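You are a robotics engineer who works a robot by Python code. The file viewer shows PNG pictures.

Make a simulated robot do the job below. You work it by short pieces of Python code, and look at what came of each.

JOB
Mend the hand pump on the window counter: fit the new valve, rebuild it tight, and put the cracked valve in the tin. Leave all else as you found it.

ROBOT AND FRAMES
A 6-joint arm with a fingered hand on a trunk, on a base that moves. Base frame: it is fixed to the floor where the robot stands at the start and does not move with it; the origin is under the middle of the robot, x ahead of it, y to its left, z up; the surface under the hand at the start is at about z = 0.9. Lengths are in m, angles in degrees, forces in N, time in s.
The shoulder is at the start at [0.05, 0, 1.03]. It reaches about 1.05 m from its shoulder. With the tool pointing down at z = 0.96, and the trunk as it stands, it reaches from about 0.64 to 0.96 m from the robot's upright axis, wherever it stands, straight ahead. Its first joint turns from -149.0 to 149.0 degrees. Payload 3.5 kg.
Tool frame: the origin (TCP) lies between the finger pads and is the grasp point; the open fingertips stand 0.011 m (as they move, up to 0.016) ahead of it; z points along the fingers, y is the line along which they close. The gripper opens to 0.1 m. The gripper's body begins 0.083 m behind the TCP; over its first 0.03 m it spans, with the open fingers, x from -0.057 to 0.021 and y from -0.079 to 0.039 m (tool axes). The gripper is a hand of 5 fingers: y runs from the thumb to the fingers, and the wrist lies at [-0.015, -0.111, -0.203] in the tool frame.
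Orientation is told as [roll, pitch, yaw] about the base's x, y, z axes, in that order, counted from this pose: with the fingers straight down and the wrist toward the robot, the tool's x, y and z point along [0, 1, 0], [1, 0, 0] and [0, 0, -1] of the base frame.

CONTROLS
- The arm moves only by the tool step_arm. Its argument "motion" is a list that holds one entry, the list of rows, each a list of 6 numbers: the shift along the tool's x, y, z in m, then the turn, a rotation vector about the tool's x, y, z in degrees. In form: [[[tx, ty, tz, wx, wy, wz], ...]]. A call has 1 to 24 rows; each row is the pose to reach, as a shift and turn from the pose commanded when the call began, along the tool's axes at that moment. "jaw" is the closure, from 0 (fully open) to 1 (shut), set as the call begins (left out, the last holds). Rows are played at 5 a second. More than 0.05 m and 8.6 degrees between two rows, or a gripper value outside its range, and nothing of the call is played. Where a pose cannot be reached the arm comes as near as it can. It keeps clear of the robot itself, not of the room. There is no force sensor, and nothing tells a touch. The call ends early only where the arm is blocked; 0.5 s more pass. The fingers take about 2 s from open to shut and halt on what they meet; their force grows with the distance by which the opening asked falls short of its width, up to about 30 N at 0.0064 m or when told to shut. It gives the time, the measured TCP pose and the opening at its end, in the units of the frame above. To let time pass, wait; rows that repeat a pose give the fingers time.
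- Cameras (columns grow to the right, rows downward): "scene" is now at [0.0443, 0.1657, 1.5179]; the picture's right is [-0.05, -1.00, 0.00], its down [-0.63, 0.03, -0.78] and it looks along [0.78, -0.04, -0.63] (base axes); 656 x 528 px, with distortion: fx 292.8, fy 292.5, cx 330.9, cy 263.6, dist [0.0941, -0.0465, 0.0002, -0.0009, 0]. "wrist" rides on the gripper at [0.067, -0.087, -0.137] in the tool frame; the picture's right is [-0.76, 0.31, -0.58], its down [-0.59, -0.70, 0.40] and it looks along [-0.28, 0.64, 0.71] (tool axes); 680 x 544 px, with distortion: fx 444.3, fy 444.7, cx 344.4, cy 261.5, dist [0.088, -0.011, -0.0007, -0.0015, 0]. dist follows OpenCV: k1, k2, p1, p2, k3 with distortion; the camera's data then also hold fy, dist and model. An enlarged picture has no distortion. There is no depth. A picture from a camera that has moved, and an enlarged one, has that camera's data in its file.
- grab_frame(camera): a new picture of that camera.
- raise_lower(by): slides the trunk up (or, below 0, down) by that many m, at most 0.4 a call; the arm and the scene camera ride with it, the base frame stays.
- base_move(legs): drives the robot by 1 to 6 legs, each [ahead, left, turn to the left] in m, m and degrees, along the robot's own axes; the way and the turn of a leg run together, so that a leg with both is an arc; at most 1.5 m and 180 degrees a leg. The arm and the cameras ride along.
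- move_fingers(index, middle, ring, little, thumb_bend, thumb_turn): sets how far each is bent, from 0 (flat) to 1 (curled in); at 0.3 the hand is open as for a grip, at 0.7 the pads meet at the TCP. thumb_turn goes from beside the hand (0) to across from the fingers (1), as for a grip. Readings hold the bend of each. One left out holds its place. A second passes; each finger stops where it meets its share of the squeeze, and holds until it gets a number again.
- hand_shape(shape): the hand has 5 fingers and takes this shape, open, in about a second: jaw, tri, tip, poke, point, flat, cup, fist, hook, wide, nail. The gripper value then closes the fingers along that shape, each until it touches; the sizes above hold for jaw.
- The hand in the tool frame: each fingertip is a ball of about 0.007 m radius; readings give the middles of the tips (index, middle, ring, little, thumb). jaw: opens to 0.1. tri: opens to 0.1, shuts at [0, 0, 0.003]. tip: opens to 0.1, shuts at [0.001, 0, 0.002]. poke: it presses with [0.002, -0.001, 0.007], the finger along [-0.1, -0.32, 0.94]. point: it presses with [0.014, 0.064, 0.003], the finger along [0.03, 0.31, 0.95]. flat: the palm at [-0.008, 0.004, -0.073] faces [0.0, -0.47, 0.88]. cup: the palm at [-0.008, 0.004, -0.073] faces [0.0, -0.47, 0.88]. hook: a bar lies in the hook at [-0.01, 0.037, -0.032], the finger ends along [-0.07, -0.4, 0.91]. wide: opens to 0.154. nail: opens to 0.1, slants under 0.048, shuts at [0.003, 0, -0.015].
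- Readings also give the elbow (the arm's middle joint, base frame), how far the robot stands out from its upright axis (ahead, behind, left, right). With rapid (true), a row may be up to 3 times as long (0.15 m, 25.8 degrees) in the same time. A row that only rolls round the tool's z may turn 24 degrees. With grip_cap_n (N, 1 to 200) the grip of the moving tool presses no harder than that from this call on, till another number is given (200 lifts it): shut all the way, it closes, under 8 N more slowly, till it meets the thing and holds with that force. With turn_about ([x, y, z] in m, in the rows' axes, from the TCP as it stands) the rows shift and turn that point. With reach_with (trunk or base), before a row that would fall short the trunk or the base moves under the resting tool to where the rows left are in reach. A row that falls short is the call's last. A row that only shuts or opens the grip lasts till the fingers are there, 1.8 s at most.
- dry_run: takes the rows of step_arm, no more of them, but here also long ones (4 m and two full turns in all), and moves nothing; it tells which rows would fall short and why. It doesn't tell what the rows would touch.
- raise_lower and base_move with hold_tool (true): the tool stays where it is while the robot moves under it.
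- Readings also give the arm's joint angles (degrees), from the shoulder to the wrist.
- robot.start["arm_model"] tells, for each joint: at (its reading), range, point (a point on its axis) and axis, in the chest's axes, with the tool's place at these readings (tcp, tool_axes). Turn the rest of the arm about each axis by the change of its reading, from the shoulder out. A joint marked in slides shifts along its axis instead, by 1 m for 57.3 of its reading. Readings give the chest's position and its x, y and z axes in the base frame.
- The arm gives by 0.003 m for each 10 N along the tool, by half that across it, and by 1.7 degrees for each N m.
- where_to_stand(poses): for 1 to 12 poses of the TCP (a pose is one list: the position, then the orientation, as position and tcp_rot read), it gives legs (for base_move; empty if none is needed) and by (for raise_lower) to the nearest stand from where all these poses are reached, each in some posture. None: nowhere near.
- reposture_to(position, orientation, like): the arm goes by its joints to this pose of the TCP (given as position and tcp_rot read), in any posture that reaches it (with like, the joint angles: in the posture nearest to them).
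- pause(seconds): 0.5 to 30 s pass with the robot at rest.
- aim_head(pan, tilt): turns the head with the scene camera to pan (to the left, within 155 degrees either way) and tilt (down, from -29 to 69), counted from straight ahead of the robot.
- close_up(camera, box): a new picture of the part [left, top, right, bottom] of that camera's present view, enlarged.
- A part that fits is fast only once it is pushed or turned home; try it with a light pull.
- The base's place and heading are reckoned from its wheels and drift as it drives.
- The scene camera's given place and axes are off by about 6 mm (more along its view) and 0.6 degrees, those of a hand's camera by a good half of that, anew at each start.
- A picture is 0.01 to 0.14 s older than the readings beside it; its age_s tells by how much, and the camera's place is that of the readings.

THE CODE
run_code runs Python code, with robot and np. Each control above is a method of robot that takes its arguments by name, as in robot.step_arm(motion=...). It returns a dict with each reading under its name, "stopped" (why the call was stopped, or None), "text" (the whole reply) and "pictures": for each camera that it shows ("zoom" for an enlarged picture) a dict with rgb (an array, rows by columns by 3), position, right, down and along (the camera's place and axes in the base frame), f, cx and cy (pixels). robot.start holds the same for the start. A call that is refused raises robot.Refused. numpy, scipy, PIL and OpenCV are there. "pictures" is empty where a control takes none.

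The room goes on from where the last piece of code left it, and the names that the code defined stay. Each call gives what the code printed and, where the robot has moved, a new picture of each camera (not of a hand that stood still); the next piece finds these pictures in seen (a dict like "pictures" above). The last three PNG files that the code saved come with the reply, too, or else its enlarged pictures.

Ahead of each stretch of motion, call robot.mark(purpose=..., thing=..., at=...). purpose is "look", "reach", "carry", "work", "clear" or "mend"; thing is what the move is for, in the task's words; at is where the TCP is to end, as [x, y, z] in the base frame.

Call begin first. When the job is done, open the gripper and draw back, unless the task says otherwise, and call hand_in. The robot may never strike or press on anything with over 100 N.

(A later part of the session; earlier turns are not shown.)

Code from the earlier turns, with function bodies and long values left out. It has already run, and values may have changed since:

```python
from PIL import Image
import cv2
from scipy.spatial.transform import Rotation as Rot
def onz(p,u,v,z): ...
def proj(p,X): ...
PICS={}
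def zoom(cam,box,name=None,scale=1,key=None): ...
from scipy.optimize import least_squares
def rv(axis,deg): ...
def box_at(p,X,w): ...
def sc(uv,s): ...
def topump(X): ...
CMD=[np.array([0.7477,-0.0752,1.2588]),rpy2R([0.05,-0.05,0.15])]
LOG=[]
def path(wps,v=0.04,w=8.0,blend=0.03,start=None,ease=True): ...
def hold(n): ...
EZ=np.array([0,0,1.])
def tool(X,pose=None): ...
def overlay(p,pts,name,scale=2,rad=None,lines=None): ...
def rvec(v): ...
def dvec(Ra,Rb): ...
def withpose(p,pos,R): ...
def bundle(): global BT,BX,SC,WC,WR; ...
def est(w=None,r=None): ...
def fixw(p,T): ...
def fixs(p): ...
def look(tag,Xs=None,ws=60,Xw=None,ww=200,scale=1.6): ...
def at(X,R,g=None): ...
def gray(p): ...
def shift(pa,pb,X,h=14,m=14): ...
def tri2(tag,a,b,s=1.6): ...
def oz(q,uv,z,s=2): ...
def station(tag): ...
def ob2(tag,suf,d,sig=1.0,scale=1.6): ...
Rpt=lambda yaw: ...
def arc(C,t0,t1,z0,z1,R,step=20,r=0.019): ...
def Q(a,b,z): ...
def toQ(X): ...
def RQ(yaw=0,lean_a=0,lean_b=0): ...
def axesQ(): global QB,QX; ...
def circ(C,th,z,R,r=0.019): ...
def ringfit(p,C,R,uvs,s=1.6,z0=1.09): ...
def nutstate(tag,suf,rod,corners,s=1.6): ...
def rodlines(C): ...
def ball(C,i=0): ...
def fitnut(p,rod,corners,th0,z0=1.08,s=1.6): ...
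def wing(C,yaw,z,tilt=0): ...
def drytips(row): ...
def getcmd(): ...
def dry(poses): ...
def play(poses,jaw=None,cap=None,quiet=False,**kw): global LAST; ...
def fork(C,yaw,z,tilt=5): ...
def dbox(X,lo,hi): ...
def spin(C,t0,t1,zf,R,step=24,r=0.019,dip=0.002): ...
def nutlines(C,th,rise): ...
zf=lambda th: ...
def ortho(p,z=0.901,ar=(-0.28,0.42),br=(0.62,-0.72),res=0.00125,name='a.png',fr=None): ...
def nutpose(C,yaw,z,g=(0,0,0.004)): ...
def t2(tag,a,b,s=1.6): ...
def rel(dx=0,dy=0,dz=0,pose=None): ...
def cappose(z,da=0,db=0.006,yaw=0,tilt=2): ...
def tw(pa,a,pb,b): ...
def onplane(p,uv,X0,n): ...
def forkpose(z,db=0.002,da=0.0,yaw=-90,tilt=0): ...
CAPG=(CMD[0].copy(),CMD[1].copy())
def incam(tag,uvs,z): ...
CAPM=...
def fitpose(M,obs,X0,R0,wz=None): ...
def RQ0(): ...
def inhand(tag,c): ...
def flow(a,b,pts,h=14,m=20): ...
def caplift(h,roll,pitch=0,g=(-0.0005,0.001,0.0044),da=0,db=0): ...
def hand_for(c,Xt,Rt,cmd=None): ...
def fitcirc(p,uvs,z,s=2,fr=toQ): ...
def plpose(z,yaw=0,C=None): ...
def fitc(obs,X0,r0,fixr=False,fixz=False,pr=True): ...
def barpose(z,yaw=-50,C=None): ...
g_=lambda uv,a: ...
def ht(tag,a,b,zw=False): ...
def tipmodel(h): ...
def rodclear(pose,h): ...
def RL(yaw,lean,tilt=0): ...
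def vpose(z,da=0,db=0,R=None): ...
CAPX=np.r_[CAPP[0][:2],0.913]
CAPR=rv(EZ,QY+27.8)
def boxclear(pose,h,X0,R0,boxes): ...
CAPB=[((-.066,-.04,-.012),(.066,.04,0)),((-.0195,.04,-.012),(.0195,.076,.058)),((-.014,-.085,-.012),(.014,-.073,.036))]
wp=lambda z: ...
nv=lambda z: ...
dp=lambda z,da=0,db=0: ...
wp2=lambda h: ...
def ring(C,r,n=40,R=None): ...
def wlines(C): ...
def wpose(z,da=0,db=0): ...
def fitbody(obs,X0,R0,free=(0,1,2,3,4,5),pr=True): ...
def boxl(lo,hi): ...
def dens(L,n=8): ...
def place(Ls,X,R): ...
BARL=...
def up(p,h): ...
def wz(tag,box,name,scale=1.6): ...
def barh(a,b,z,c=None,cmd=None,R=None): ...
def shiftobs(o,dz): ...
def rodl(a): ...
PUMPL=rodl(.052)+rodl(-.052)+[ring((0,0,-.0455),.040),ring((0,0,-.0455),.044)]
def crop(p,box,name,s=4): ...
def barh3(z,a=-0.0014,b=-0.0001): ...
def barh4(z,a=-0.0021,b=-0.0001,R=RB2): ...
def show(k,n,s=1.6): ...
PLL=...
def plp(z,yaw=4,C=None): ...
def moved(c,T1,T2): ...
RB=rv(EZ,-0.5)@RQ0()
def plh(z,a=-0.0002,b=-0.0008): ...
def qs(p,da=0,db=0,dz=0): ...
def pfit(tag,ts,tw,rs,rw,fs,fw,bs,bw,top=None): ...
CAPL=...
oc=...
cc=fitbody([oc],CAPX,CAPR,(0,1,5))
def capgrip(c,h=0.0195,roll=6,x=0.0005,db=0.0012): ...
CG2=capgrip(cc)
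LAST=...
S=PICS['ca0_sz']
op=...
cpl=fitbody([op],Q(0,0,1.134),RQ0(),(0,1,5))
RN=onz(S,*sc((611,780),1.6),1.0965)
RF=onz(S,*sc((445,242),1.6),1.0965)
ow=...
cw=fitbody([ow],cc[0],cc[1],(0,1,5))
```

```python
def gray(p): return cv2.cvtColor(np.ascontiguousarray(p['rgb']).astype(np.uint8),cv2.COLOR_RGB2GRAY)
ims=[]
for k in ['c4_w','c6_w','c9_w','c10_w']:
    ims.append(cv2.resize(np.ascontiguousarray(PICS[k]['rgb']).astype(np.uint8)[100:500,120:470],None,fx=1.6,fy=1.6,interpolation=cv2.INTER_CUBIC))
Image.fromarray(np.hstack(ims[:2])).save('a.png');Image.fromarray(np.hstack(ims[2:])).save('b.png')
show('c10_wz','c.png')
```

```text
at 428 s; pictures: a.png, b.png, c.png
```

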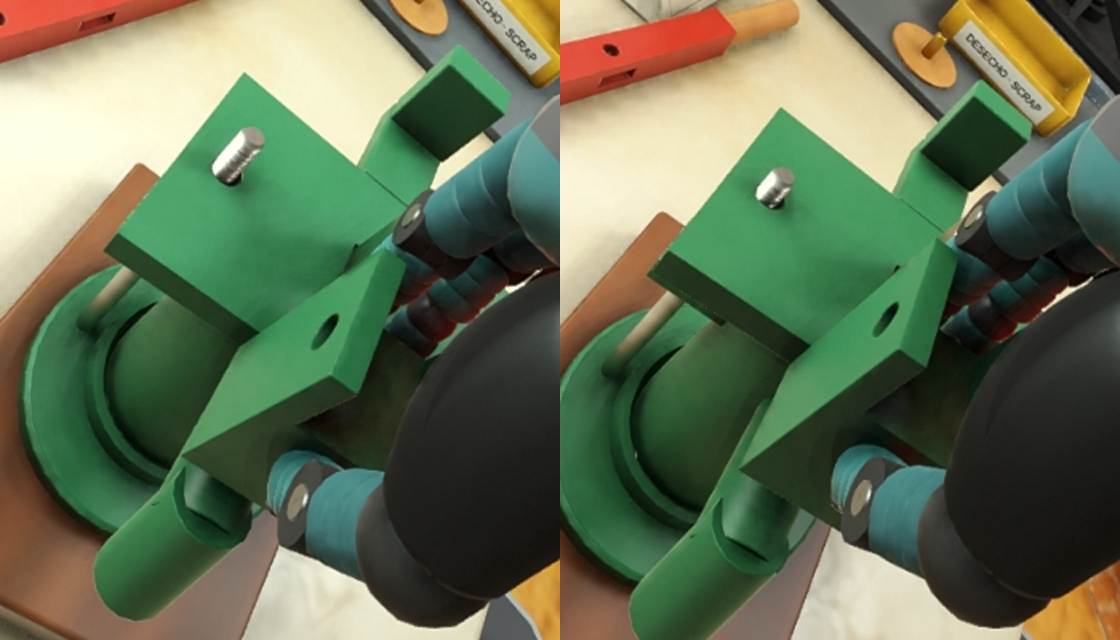

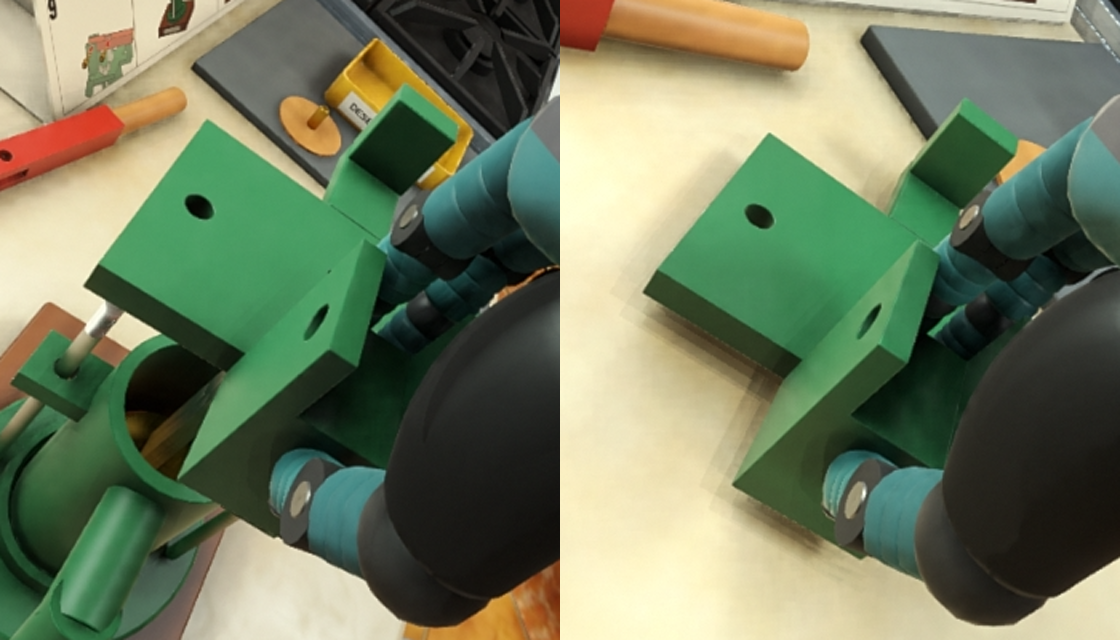

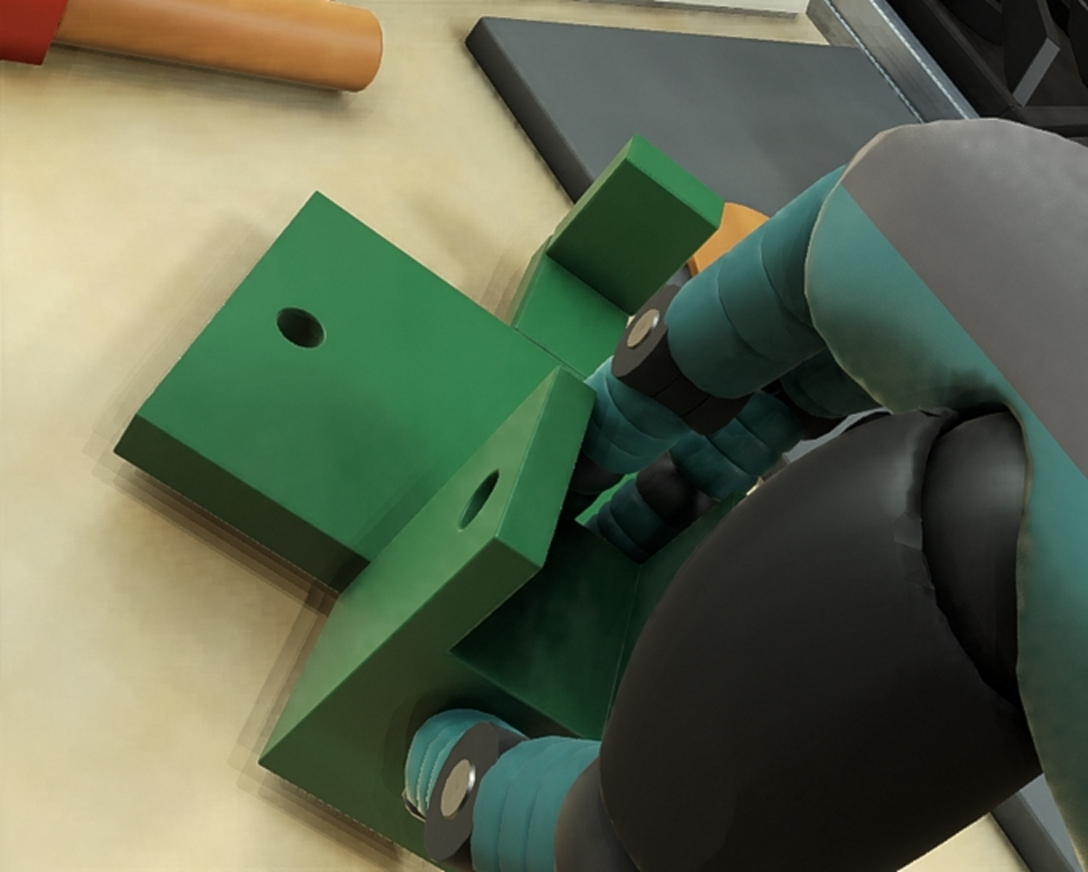

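```python
CM={k:np.array(v,float) for k,v in CAPM.items()};CM['HF']=np.array([.052,0,0]);CM['HN']=np.array([-.052,0,0]);CM['kON']=np.array([-.0195,.076,.058]);CM['kIN']=np.array([-.0195,.04,.058])
for k in CM:   # corners read a little inside because of the bevels
    if k not in('HF','HN'):
        v=CM[k];v[0]-=np.sign(v[0])*0.0004
        v[1]+= {0.04:(-0.0004 if k[0]!='k' else 0.0003),-0.04:0.0004,0.076:-0.0004,-0.085:0.0005,-0.073:-0.0005}[round(v[1],4)]
        v[2]+= {0:-0.0003,-0.012:0.0003,0.058:-0.0003,0.036:-0.0003}[round(v[2],4)]
def pts(d): return [('p',CM[k],uv) for k,uv in d.items()]
def inh(c,T):
    R0=RQ(-90);Rh=T[1]@R0.T@RQ0()  # hand frame, aligned with the cap's axes for the plain grip
    print('   in hand: fork centre',(1000*Rh.T@(c[0]+c[1]@[0,.058,.0225]-T[0])).round(1),'rot',np.degrees(Rot.from_matrix(Rh.T@c[1]).as_rotvec()).round(1))
def cr(x,y,off=0): return ((x-off+.5)/1.6-.5+120,(y+.5)/1.6-.5+100)
D={'c4_w':dict(FR=cr(246,73),FL=cr(118,232),FLb=cr(104,249),kOF=cr(331,376),kOFb=cr(182,457),kIF=cr(387,250),pFO=cr(459,44)),
   'c6_w':dict(FR=cr(782,107,560),FL=cr(662,257,560),FLb=cr(647,273,560),kOF=cr(900,349,560),kOFb=cr(741,470,560),kIF=cr(939,238,560),pFO=cr(980,80,560)),
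   'c9_w':dict(FR=cr(207,119),FL=cr(99,264),FLb=cr(84,285),kOF=cr(330,349),kOFb=cr(177,478),kIF=cr(363,239),pFO=cr(404,84)),
   'c10_w':dict(FR=cr(770,132,560),FL=cr(658,271,560),FLb=cr(643,293,560),kOF=cr(879,346,560),kOFb=cr(733,485,560),kIF=cr(918,240,560),pFO=cr(965,98,560))}
for k,d in D.items():
    T=PICS[k]['T'];Rh=T[1]@RQ(-90).T@RQ0()
    c=fitbody([(PICS[k],1,pts(d))],T[0]-Rh@[0,.058,.0225],Rh);inh(c,T)
ow=(PICS['ca0_wz'],1.6,pts(dict(FR=(250,164),NR=(761,533),FL=(12,467),HN=(661,649),HF=(211,344),kOF=(316,708),kOFb=(120,841),kIF=(428,491),pFO=(630,98),pNO=(728,176),pNI=(711,215),pFI=(610,137))))
oc=(PICS['cap_sz'],1.6,pts(dict(FR=(336,109),NR=(1046,549),FL=(1,378),HN=(807,646),kOF=(101,388),kON=(326,536),kIN=(489,398),kIF=(265,254),pNO=(963,43),pNI=(908,86))))
fitbody([ow],cc[0],cc[1]);cb=fitbody([ow,oc],cc[0],cc[1],(0,1,2,5))
```

```text
Q [-0.0036 -0.0008  1.0778] P [ 0.0187 -0.009   1.0778] rot about a,b,z (Q) [-0.08 -0.03 -0.28] res mm max/rms 0.45 0.23
   in hand: fork centre [-0.8 -1.5 -3.8] rot [ 0.2 -0.1 -0.8]
Q [-0.0019  0.0012  1.0886] P [ 0.0202 -0.0068  1.0886] rot about a,b,z (Q) [ 2.46  1.94 -0.51] res mm max/rms 1.76 0.67
   in hand: fork centre [-0.6 -1.5 -4. ] rot [ 8.6  1.8 -0.5]
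Q [-0.0027 -0.0017  1.1614] P [ 0.0198 -0.0099  1.1614] rot about a,b,z (Q) [1.53 1.3  0.43] res mm max/rms 0.43 0.18
   in hand: fork centre [-0.8 -2.8 -8. ] rot [9.7 3.1 0.6]
Q [-0.0199 -0.291   0.9202] P [ 0.0427 -0.2987  0.9202] rot about a,b,z (Q) [ 1.45  1.42 26.43] res mm max/rms 0.47 0.22
   in hand: fork centre [-0.2 -0.9 -7.7] rot [10.8  4.9 -1.2]
Q [-0.0216 -0.2927  0.9106] P [ 0.0413 -0.3007  0.9106] rot about a,b,z (Q) [ 0.09  0.11 27.64] res mm max/rms 1.17 0.39
Q [-0.0215 -0.2923  0.9116] P [ 0.0414 -0.3002  0.9116] rot about a,b,z (Q) [ 0.    0.   27.73] res mm max/rms 1.76 0.56
at 428 s; pictures: none, as the robot has not moved
```

```python
cc=(Q(-0.0217,-0.2921,0.9125),rv(EZ,27.75)@RQ0())
CG2=capgrip(cc,h=0.0185,roll=7,x=-0.0012,db=0.0005)
play(path([CG2],v=0.02),jaw=0.42,cap=200)
play(hold(6),jaw=1.0,cap=200)
look('ca1',None,0,cc[0]+0.02*EZ,400)
print(np.array(LAST['fingertips']),LAST['bend'])
```

```text
t 429.4 pump [ 0.0069 -0.2512  0.933 ] rpy [0.0, -6.8, -47.2] err mm(pump axes) [-0.8  0.3 -1. ] rot err [0.1 0.1 0.2] gap 0.057 stopped None
t 432.0 pump [ 0.0072 -0.2508  0.9327] rpy [0.0, -6.8, -47.3] err mm(pump axes) [-0.6  0.7 -1.3] rot err [0.1 0.1 0.1] gap 0.026 stopped None
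est-cmd mm [-0.6  0.7 -1.3] deg [0.16 0.16 0.15] scene cam [0.0732 0.2775 1.6872]
[[ 0.0051  0.0226  0.004 ]
 [-0.0103  0.0231  0.0044]
 [-0.0263  0.0168  0.0012]
 [-0.0423  0.0183 -0.0104]
 [ 0.0004 -0.0219  0.0029]] [0.57, 0.57, 0.63, 0.63, 0.58, 1.0]
at 432 s; pictures: scene, wrist, b.png
```

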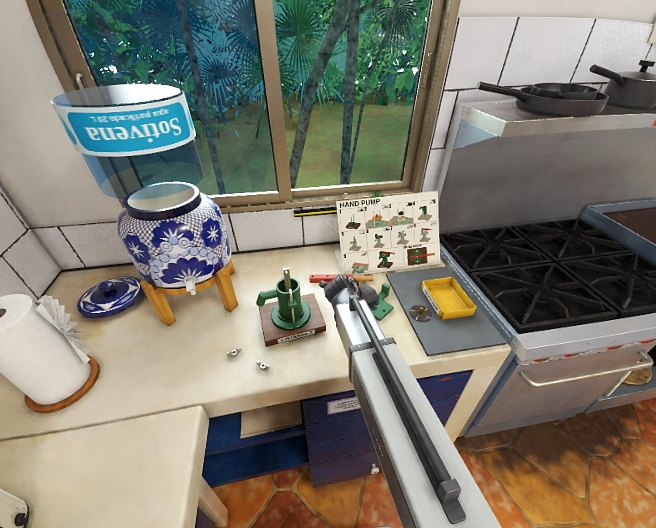

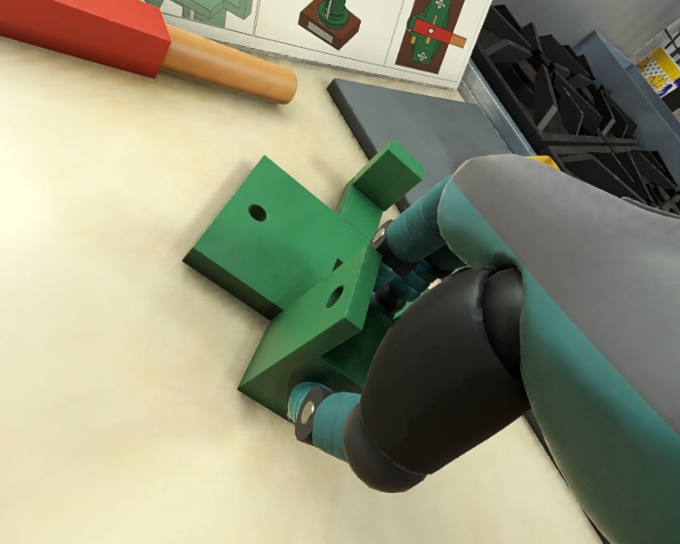

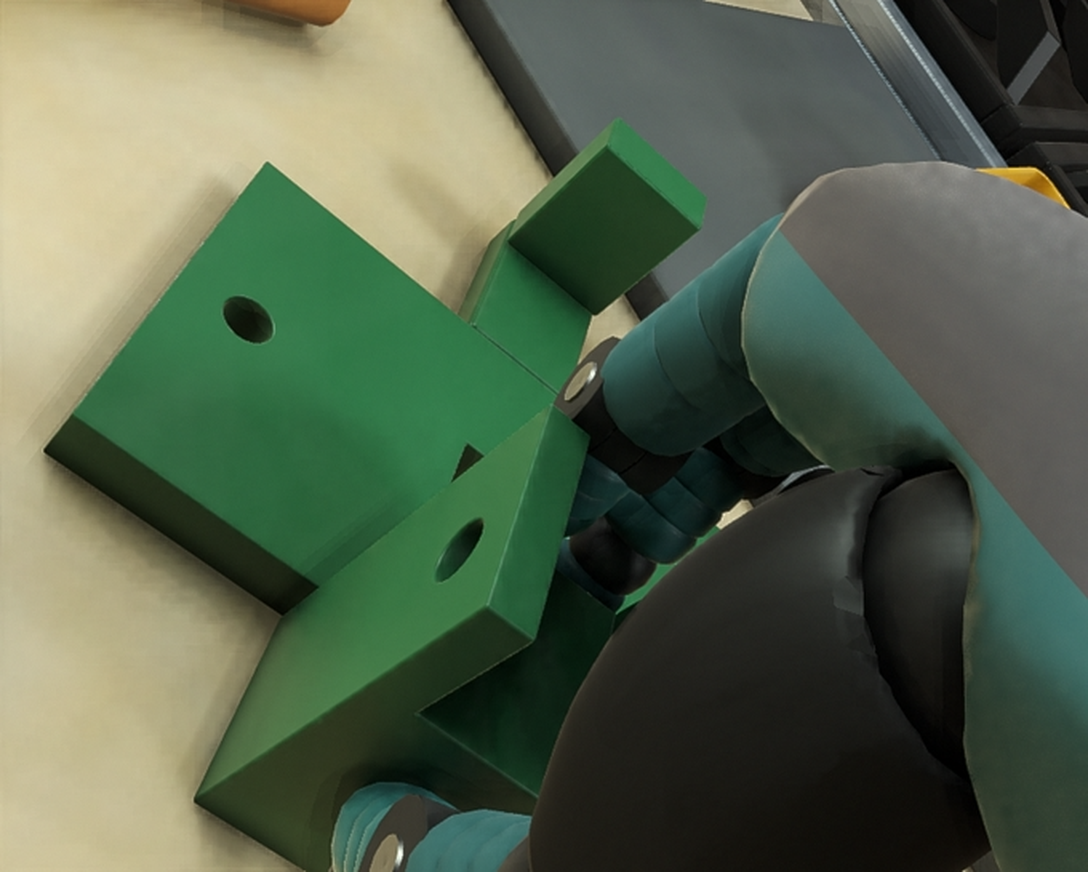

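```python
robot.mark(purpose='carry',thing='cap',at=[float(x) for x in CAPG[0]])
play(path([up(CMD,0.045)],v=0.013))
look('ca2')
CBOX=[150,120,450,440]
wz('ca2',[140,125,460,425],'a.png');print(np.array(LAST['fingertips']))
```

```text
t 433.4 pump [ 0.0091 -0.2512  0.9787] rpy [0.0, -6.3, -47.3] err mm(pump axes) [ 1.3  0.4 -0.3] rot err [0.5 0.5 0.1] gap 0.0256 stopped None
est-cmd mm [ 0.1  0.9 -0.8] deg [0.59 0.46 0.11] scene cam [0.0746 0.2771 1.6871]
[[ 0.0044  0.0238  0.0043]
 [-0.0108  0.0237  0.0041]
 [-0.027   0.0171  0.001 ]
 [-0.0423  0.0183 -0.0104]
 [-0.001  -0.0216  0.0025]]
at 433 s; pictures: scene, wrist, a.png
```

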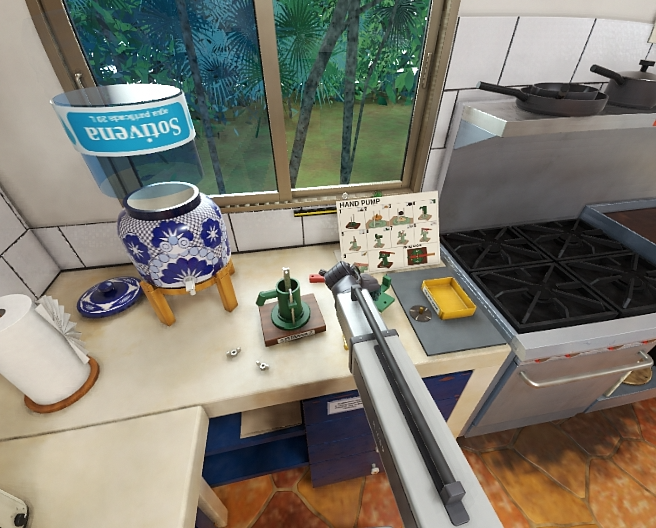

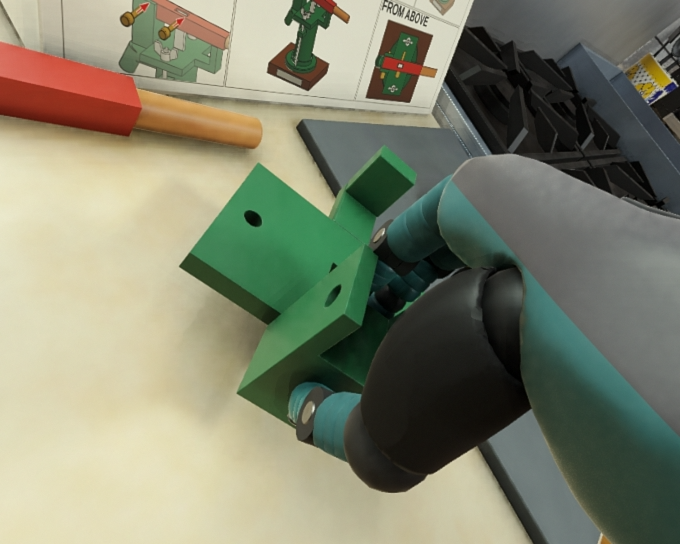

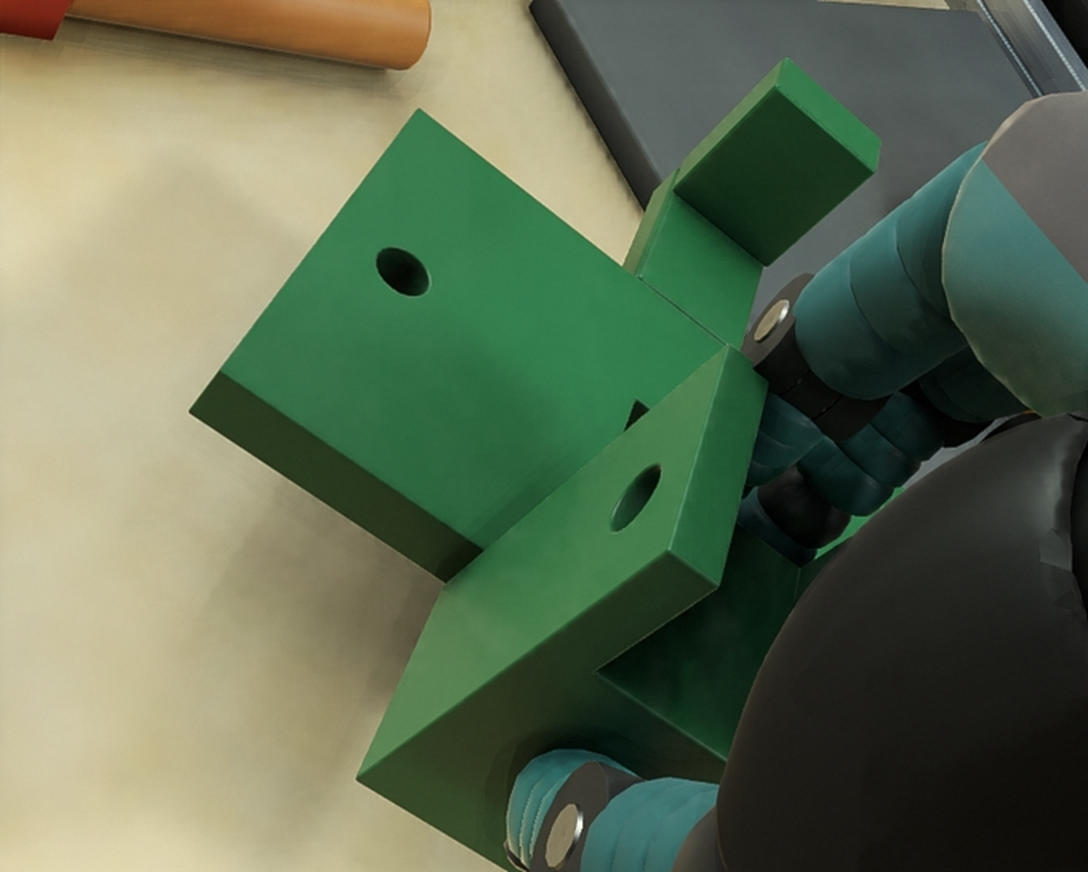

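```python
d1=dict(FR=(267,162),FL=(73,415),FLb=(44,451),HF=(248,320),kOF=(489,606),kOFb=(193,800),kIF=(553,405),pFO=(618,118),pNI=(700,229),kIFb=(283,614))
c=fitbody([(PICS['ca1_wz'],1.6,pts(d1))],*cc);inh(c,PICS['ca1_wz']['T'])
d2=dict(FR=(419,108),FL=(222,372),FLb=(189,411),HF=(404,272),kOF=(670,549),kOFb=(356,779),kIF=(728,343),pFO=(786,57),pNI=(875,172),kIFb=(445,582))
k2=fitbody([(PICS['ca2_wza'],1.6,pts(d2))],cc[0]+0.044*EZ,cc[1]);inh(k2,PICS['ca2_wza']['T'])
K2=(CMD[0].copy(),CMD[1].copy())
```

```text
Q [-0.0214 -0.2928  0.9104] P [ 0.0415 -0.3007  0.9104] rot about a,b,z (Q) [ 0.26 -0.17 27.59] res mm max/rms 0.88 0.27
   in hand: fork centre [-1.2 -2.7  0.1] rot [ 7.  -0.2 -0.3]
Q [-0.0213 -0.292   0.952 ] P [ 0.0415 -0.2999  0.952 ] rot about a,b,z (Q) [ 2.76  1.34 27.79] res mm max/rms 0.71 0.29
   in hand: fork centre [-1.2 -2.8 -0.9] rot [ 9.2  0.6 -0. ]
at 433 s; pictures: none, as the robot has not moved
```

```python
RC=rv(QX,-0.7)@rv(QB,-0.6)@rv(EZ,-0.3)@RQ0()
def caph(a,b,z,R=None,c=None,cmd=None): return hand_for(c or k2,Q(a,b,z),RC if R is None else R,cmd or K2)
pp=path([caph(-0.018,-0.27,1.06,rv(EZ,22)@RC),caph(-0.008,-0.17,1.168,rv(EZ,8)@RC),caph(-0.0005,-0.001,1.168),caph(-0.0005,-0.001,1.153)],v=0.026,w=4,blend=[0.04,0.05,0.010])
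play(pp)
look('ca3',Q(0,-0.02,1.14),45)
wz('ca3',[140,125,460,425],'b.png');print(np.array(LAST['fingertips']))
```

```text
t 437.7 pump [0.0145 0.0503 1.1756] rpy [1.5, -10.4, -75.9] err mm(pump axes) [ 0.4 -1.  -0.5] rot err [ 0.3 -0.2 -0.2] gap 0.0253 stopped None
est-cmd mm [-0.6 -0.2 -0.4] deg [ 0.34 -0.15 -0.15] scene cam [0.0745 0.2789 1.687 ]
[[ 0.0042  0.023   0.0032]
 [-0.0108  0.0237  0.0041]
 [-0.027   0.0171  0.001 ]
 [-0.0423  0.0183 -0.0104]
 [ 0.0001 -0.0219  0.0032]]
at 438 s; pictures: scene, wrist, a.png, b.png
```

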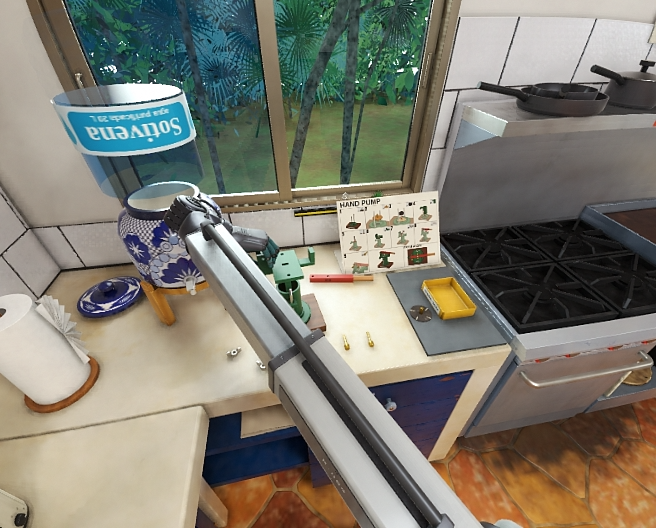

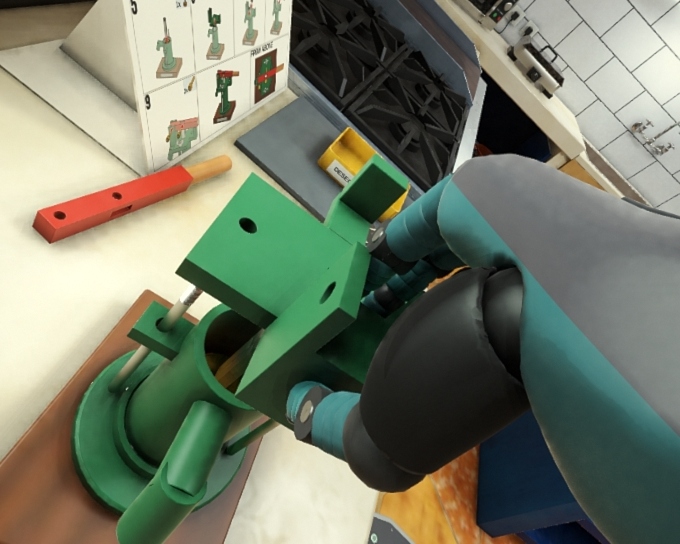

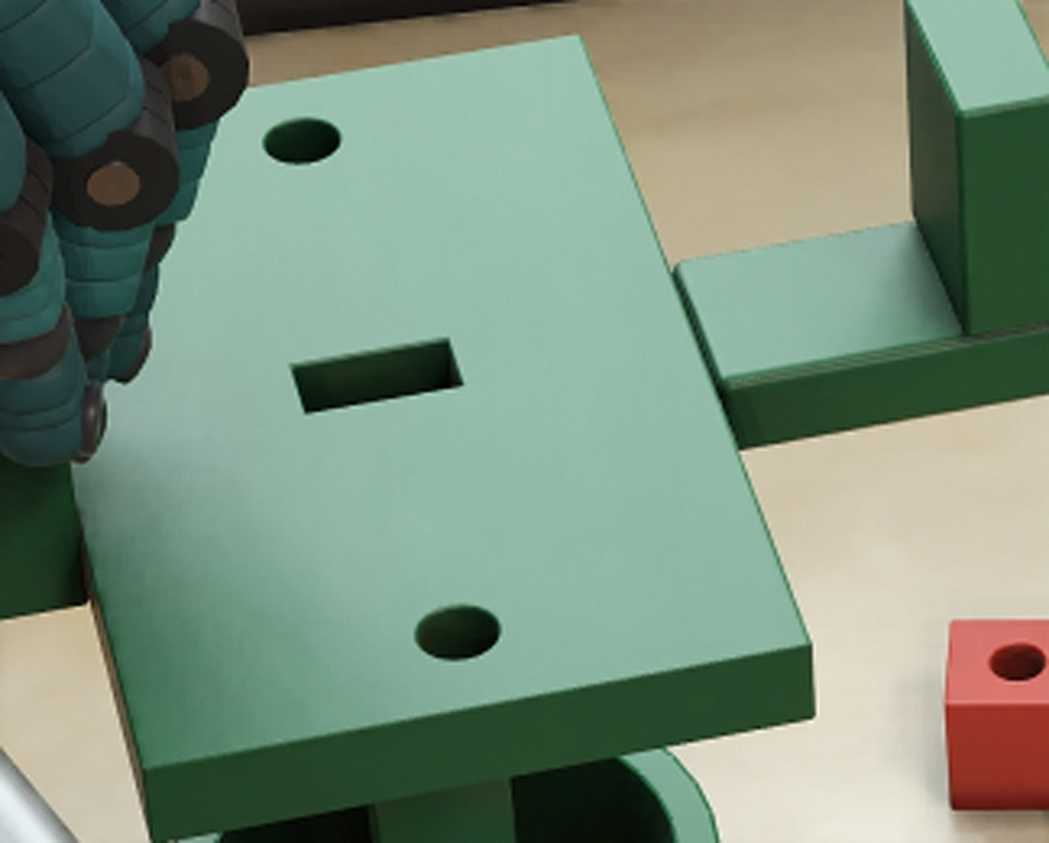

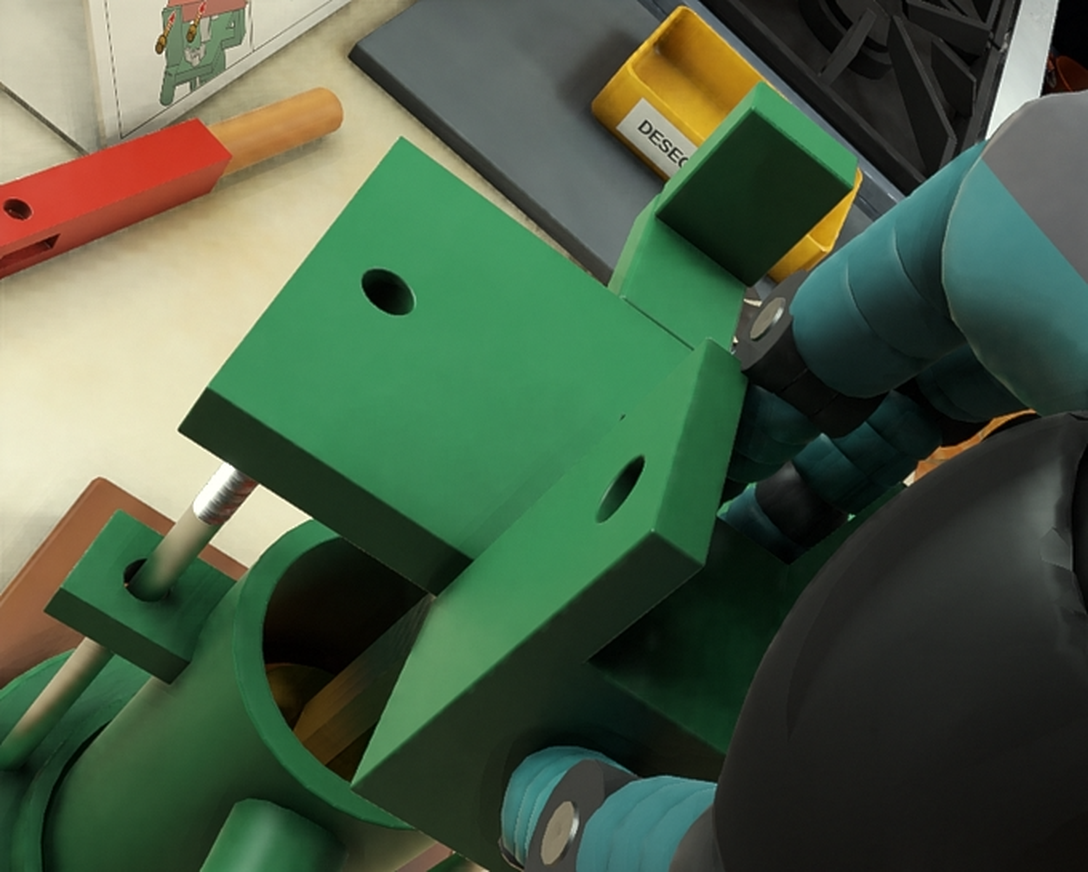

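```python
CM.update(sFL=np.array([.005,.0103,0]),sFR=np.array([.005,-.0103,0]),sNL=np.array([-.005,.0103,0]),sNR=np.array([-.005,-.0103,0]))
ds=dict(FR=(579,35),NR=(811,644),NRb=(815,717),NL=(144,769),HF=(302,140),HN=(457,632),sFL=(290,365),sFR=(449,337),sNL=(304,414),sNR=(464,385),pNI=(960,113))
dw=dict(FR=(402,136),FL=(208,387),FLb=(178,430),HF=(388,292),kOF=(653,530),kOFb=(350,789),kIF=(707,338),pFO=(761,82),pNI=(853,188),kIFb=(437,596))
os_=(PICS['ca3_sz'],1.6,pts(ds));ow=(PICS['ca3_wzb'],1.6,pts(dw))
k3=fitbody([os_,ow],Q(0,0,1.153),RQ0());inh(k3,PICS['ca3_wzb']['T']);k3s=fitbody([os_],*k3,(0,1,5));k3w=fitbody([ow],*k3,(0,1,5))
q=zoom('scene',box_at(PICS['ca3_s'],Q(-0.02,0,1.05),35),'a.png',1.6);PICS['ca3_sz2']=dict(fixs(q),raw=q)
PM=lambda: place(PUMPL,Q(0.0004,-0.0004,1.0),RB)+place(BARL[:2],Q(0.0009,-0.0010,1.066),RB)+place(PLL[:6],*cpl)
overlay(PICS['ca3_sz2'],[],'a.png',1.6,lines=PM());overlay(PICS['ca3_wzb'],[],'b.png',1.6,lines=PM()+place(CAPL,*k3));overlay(PICS['ca0_sz'],[],'c.png',1.6,lines=PM())
```

```text
Q [-0.0015 -0.001   1.1519] P [ 0.0209 -0.0089  1.1519] rot about a,b,z (Q) [ 0.93  1.18 -0.54] res mm max/rms 2.25 0.7
   in hand: fork centre [-0.  -2.6 -0.9] rot [11.3  2.6  0.2]
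Q [-0.0005 -0.0015  1.1519] P [ 0.022  -0.0093  1.1519] rot about a,b,z (Q) [ 0.94  1.18 -0.77] res mm max/rms 1.02 0.38
Q [-0.002  -0.      1.1519] P [ 0.0203 -0.0081  1.1519] rot about a,b,z (Q) [ 0.94  1.18 -1.03] res mm max/rms 1.26 0.53
at 438 s; pictures: a.png, b.png, c.png
```

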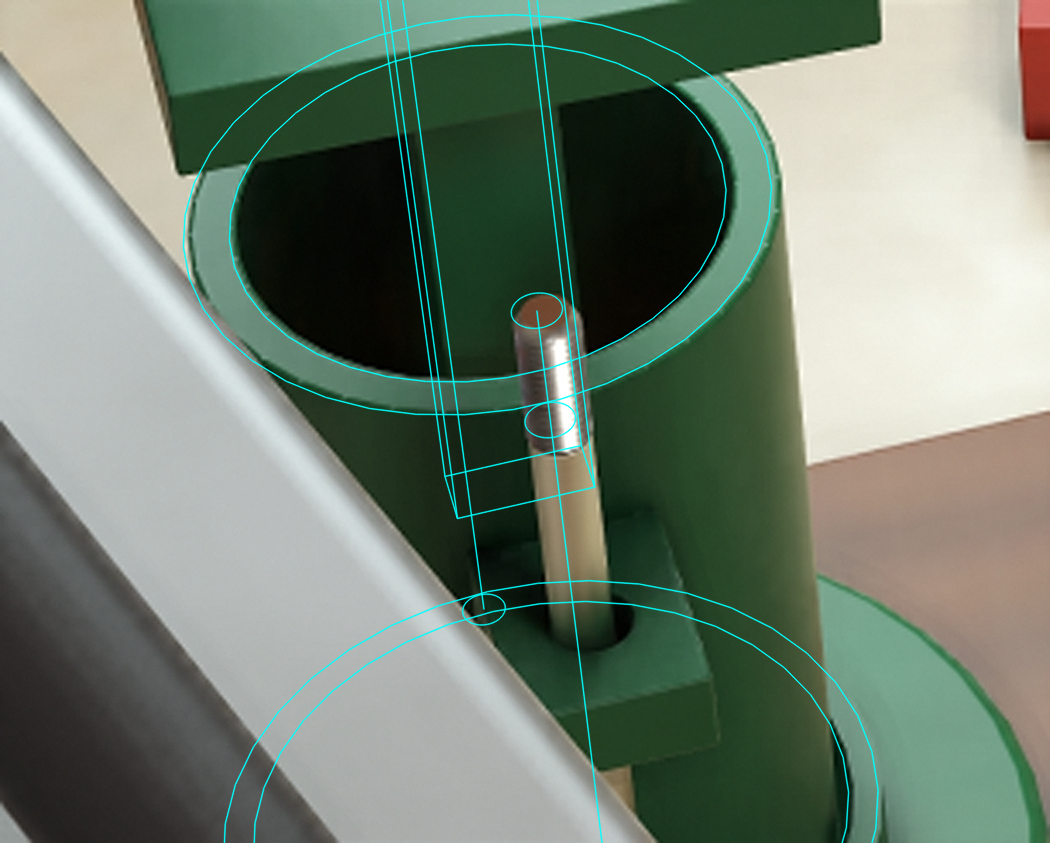

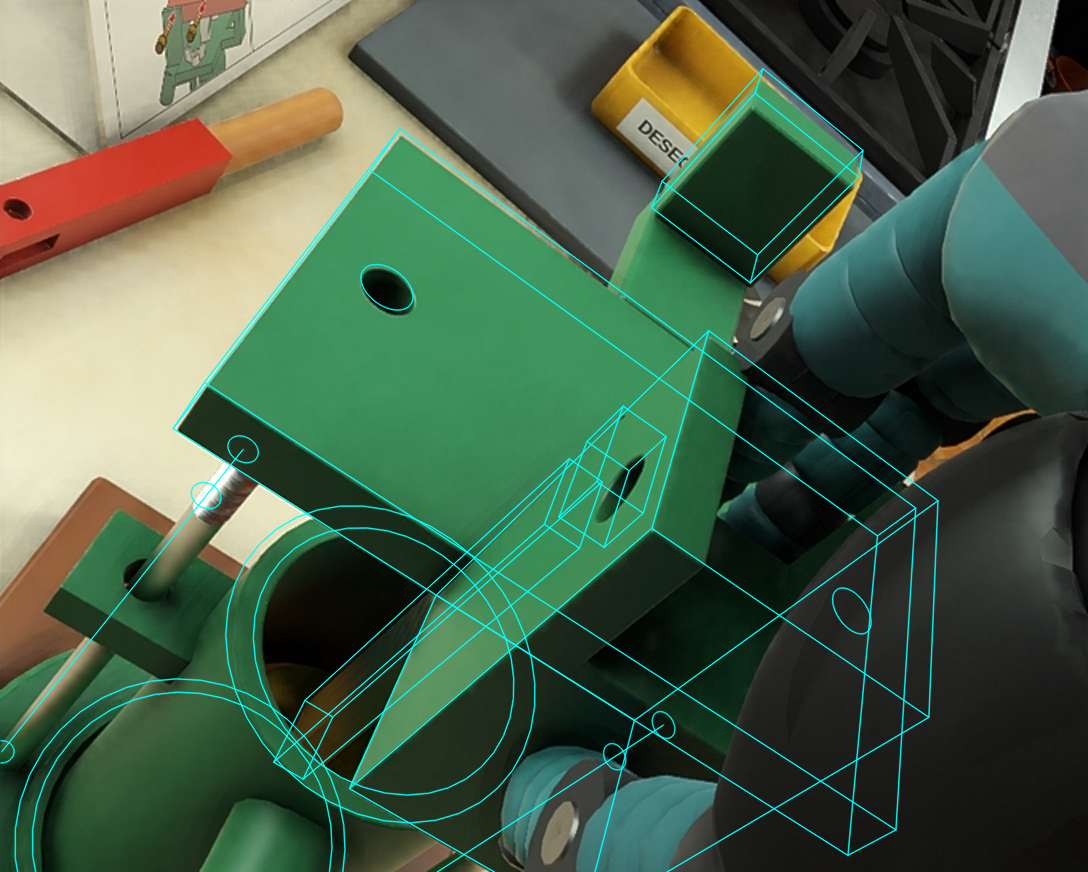

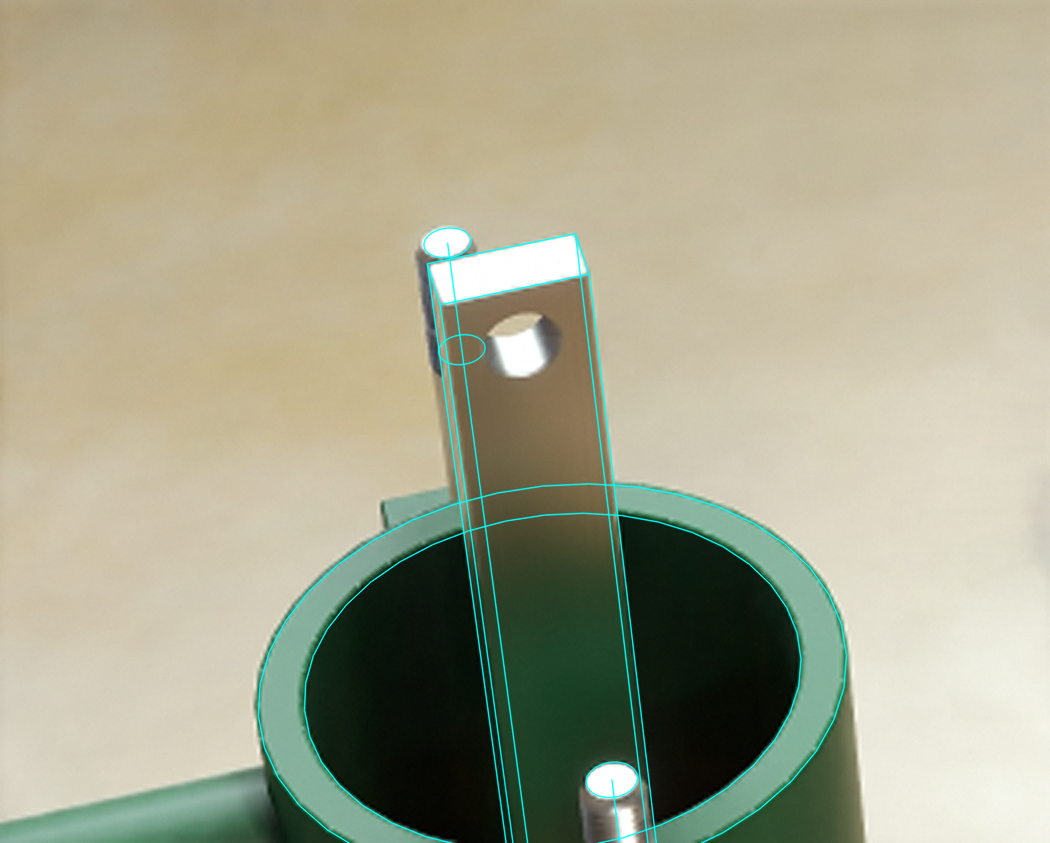

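```python
def turned(p,Rm):
    q=dict(p)
    for k in ('right','down','along'): q[k]=Rm@p[k]
    return q
def resid(obs,X,R,X0=None):
    out=[]
    for p,s,L in obs:
        k=1000*np.linalg.norm(X-p['position'])/p['f']
        for it in L:
            if it[0]=='p': out+=list((proj(p,X+R@np.array(it[1]))[0]-sc(it[2],s))*k)
            elif it[0]=='c':
                uv=proj(p,ring(X+R@np.array(it[1]),it[2],361,R if len(it)<5 else R@it[4]))
                for w in it[3]:
                    w=np.array(sc(w,s));i=np.linalg.norm(uv[:-1]-w,axis=1).argmin();t=uv[i+1]-uv[i];t/=np.linalg.norm(t);out.append(k*(t[0]*(w-uv[i])[1]-t[1]*(w-uv[i])[0]))
            else:
                uv=proj(p,np.array([X+R@np.array(it[1]),X+R@np.array(it[2])]));t=uv[1]-uv[0];t/=np.linalg.norm(t)
                for w in it[3]:
                    w=np.array(sc(w,s))-uv[0];out.append(k*(t[0]*w[1]-t[1]*w[0]))
    return np.array(out)
def register(p,s,L,X=None,R=None):
    X=Q(0,0,1.0) if X is None else X;R=RQ0() if R is None else R
    rm=lambda x: rvec(x[0]*p['right']+x[1]*p['down'])
    o=least_squares(lambda x: resid([(turned(p,rm(x)),s,L)],X,R),np.zeros(2));print('camera turn',o.x.round(3),'res',np.abs(o.fun).max().round(2));return rm(o.x)
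rN=np.array([-.0517,.0001,.0965]);rF=np.array([.0526,-.0006,.0965]);bC=np.array([.0009,-.0010,.066])
Ms=register(PICS['ca3_sz2'],1.6,[('p',rN,(545,311)),('c',bC,.031,[(236,235),(300,335),(450,379),(660,315),(735,185)])])
Mw=register(PICS['ca3_wzb'],1.6,[('l',rF,rF-[0,0,.15],[(212,505),(160,568),(90,657),(15,755)]),('c',bC,.031,[(262,640),(285,572),(335,541),(275,700),(330,772)]),('c',bC,.0367,[(233,640),(262,555),(262,730)])])
os_=(turned(PICS['ca3_sz'],Ms),1.6,pts(ds));ow=(turned(PICS['ca3_wzb'],Mw),1.6,pts(dw))
k3=fitbody([os_,ow],*k3);k3s=fitbody([os_],*k3,(0,1,5));k3w=fitbody([ow],*k3,(0,1,5));fitbody([os_],*k3);fitbody([ow],*k3)
for c in (k3,k3s,k3w): print('slot mouth',toQ(c[0]+c[1]@[0,0,-.012]))
print(toQ(cpl[0]))
```

```text
camera turn [-0.017 -0.066] res 0.33
camera turn [ 0.298 -0.391] res 0.66
Q [ 0.0001 -0.0005  1.1513] P [ 0.0224 -0.0082  1.1513] rot about a,b,z (Q) [ 1.33  0.72 -0.57] res mm max/rms 0.98 0.36
Q [ 0.0005 -0.0006  1.1513] P [ 0.0228 -0.0083  1.1513] rot about a,b,z (Q) [ 1.33  0.72 -0.6 ] res mm max/rms 0.77 0.27
Q [-0.     -0.0004  1.1513] P [ 0.0223 -0.0081  1.1513] rot about a,b,z (Q) [ 1.33  0.72 -0.68] res mm max/rms 0.85 0.38
Q [ 0.0028 -0.0009  1.1494] P [ 0.0252 -0.0083  1.1494] rot about a,b,z (Q) [ 1.27  0.3  -0.58] res mm max/rms 0.58 0.22
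Q [-0.0002 -0.0016  1.1499] P [ 0.0222 -0.0093  1.1499] rot about a,b,z (Q) [ 1.39  0.57 -0.59] res mm max/rms 0.66 0.23
slot mouth [-0.     -0.0002  1.1393]
slot mouth [ 0.0003 -0.0003  1.1393]
slot mouth [-0.0002 -0.0001  1.1393]
[-0.0007 -0.0016  1.134 ]
at 438 s; pictures: none, as the robot has not moved
```

```python
K3=(CMD[0].copy(),CMD[1].copy());RC=rv(QX,-0.3)@rv(QB,-0.3)@rv(EZ,-0.3)@RQ0()
def cap3(z,a=-0.0006,b=-0.0015): return hand_for(k3,Q(a,b,z),RC,K3)
play([cap3(1.1515),cap3(1.151),cap3(1.1495),cap3(1.147),cap3(1.1445),cap3(1.142),cap3(1.139),cap3(1.137)])
look('ca4',Q(0,-0.01,1.125),45)
wz('ca4',[140,125,460,425],'b.png');
```

```text
t 439.7 pump [0.0115 0.051  1.1634] rpy [2.6, -13.2, -75.8] err mm(pump axes) [-1.2  0.3  3.3] rot err [-0.8 -0.5 -0.1] gap 0.0239 stopped None
est-cmd mm [-1.9  0.6  3.2] deg [-0.89 -0.31 -0.11] scene cam [0.073  0.2788 1.6872]
at 440 s; pictures: scene, wrist, a.png, b.png
```

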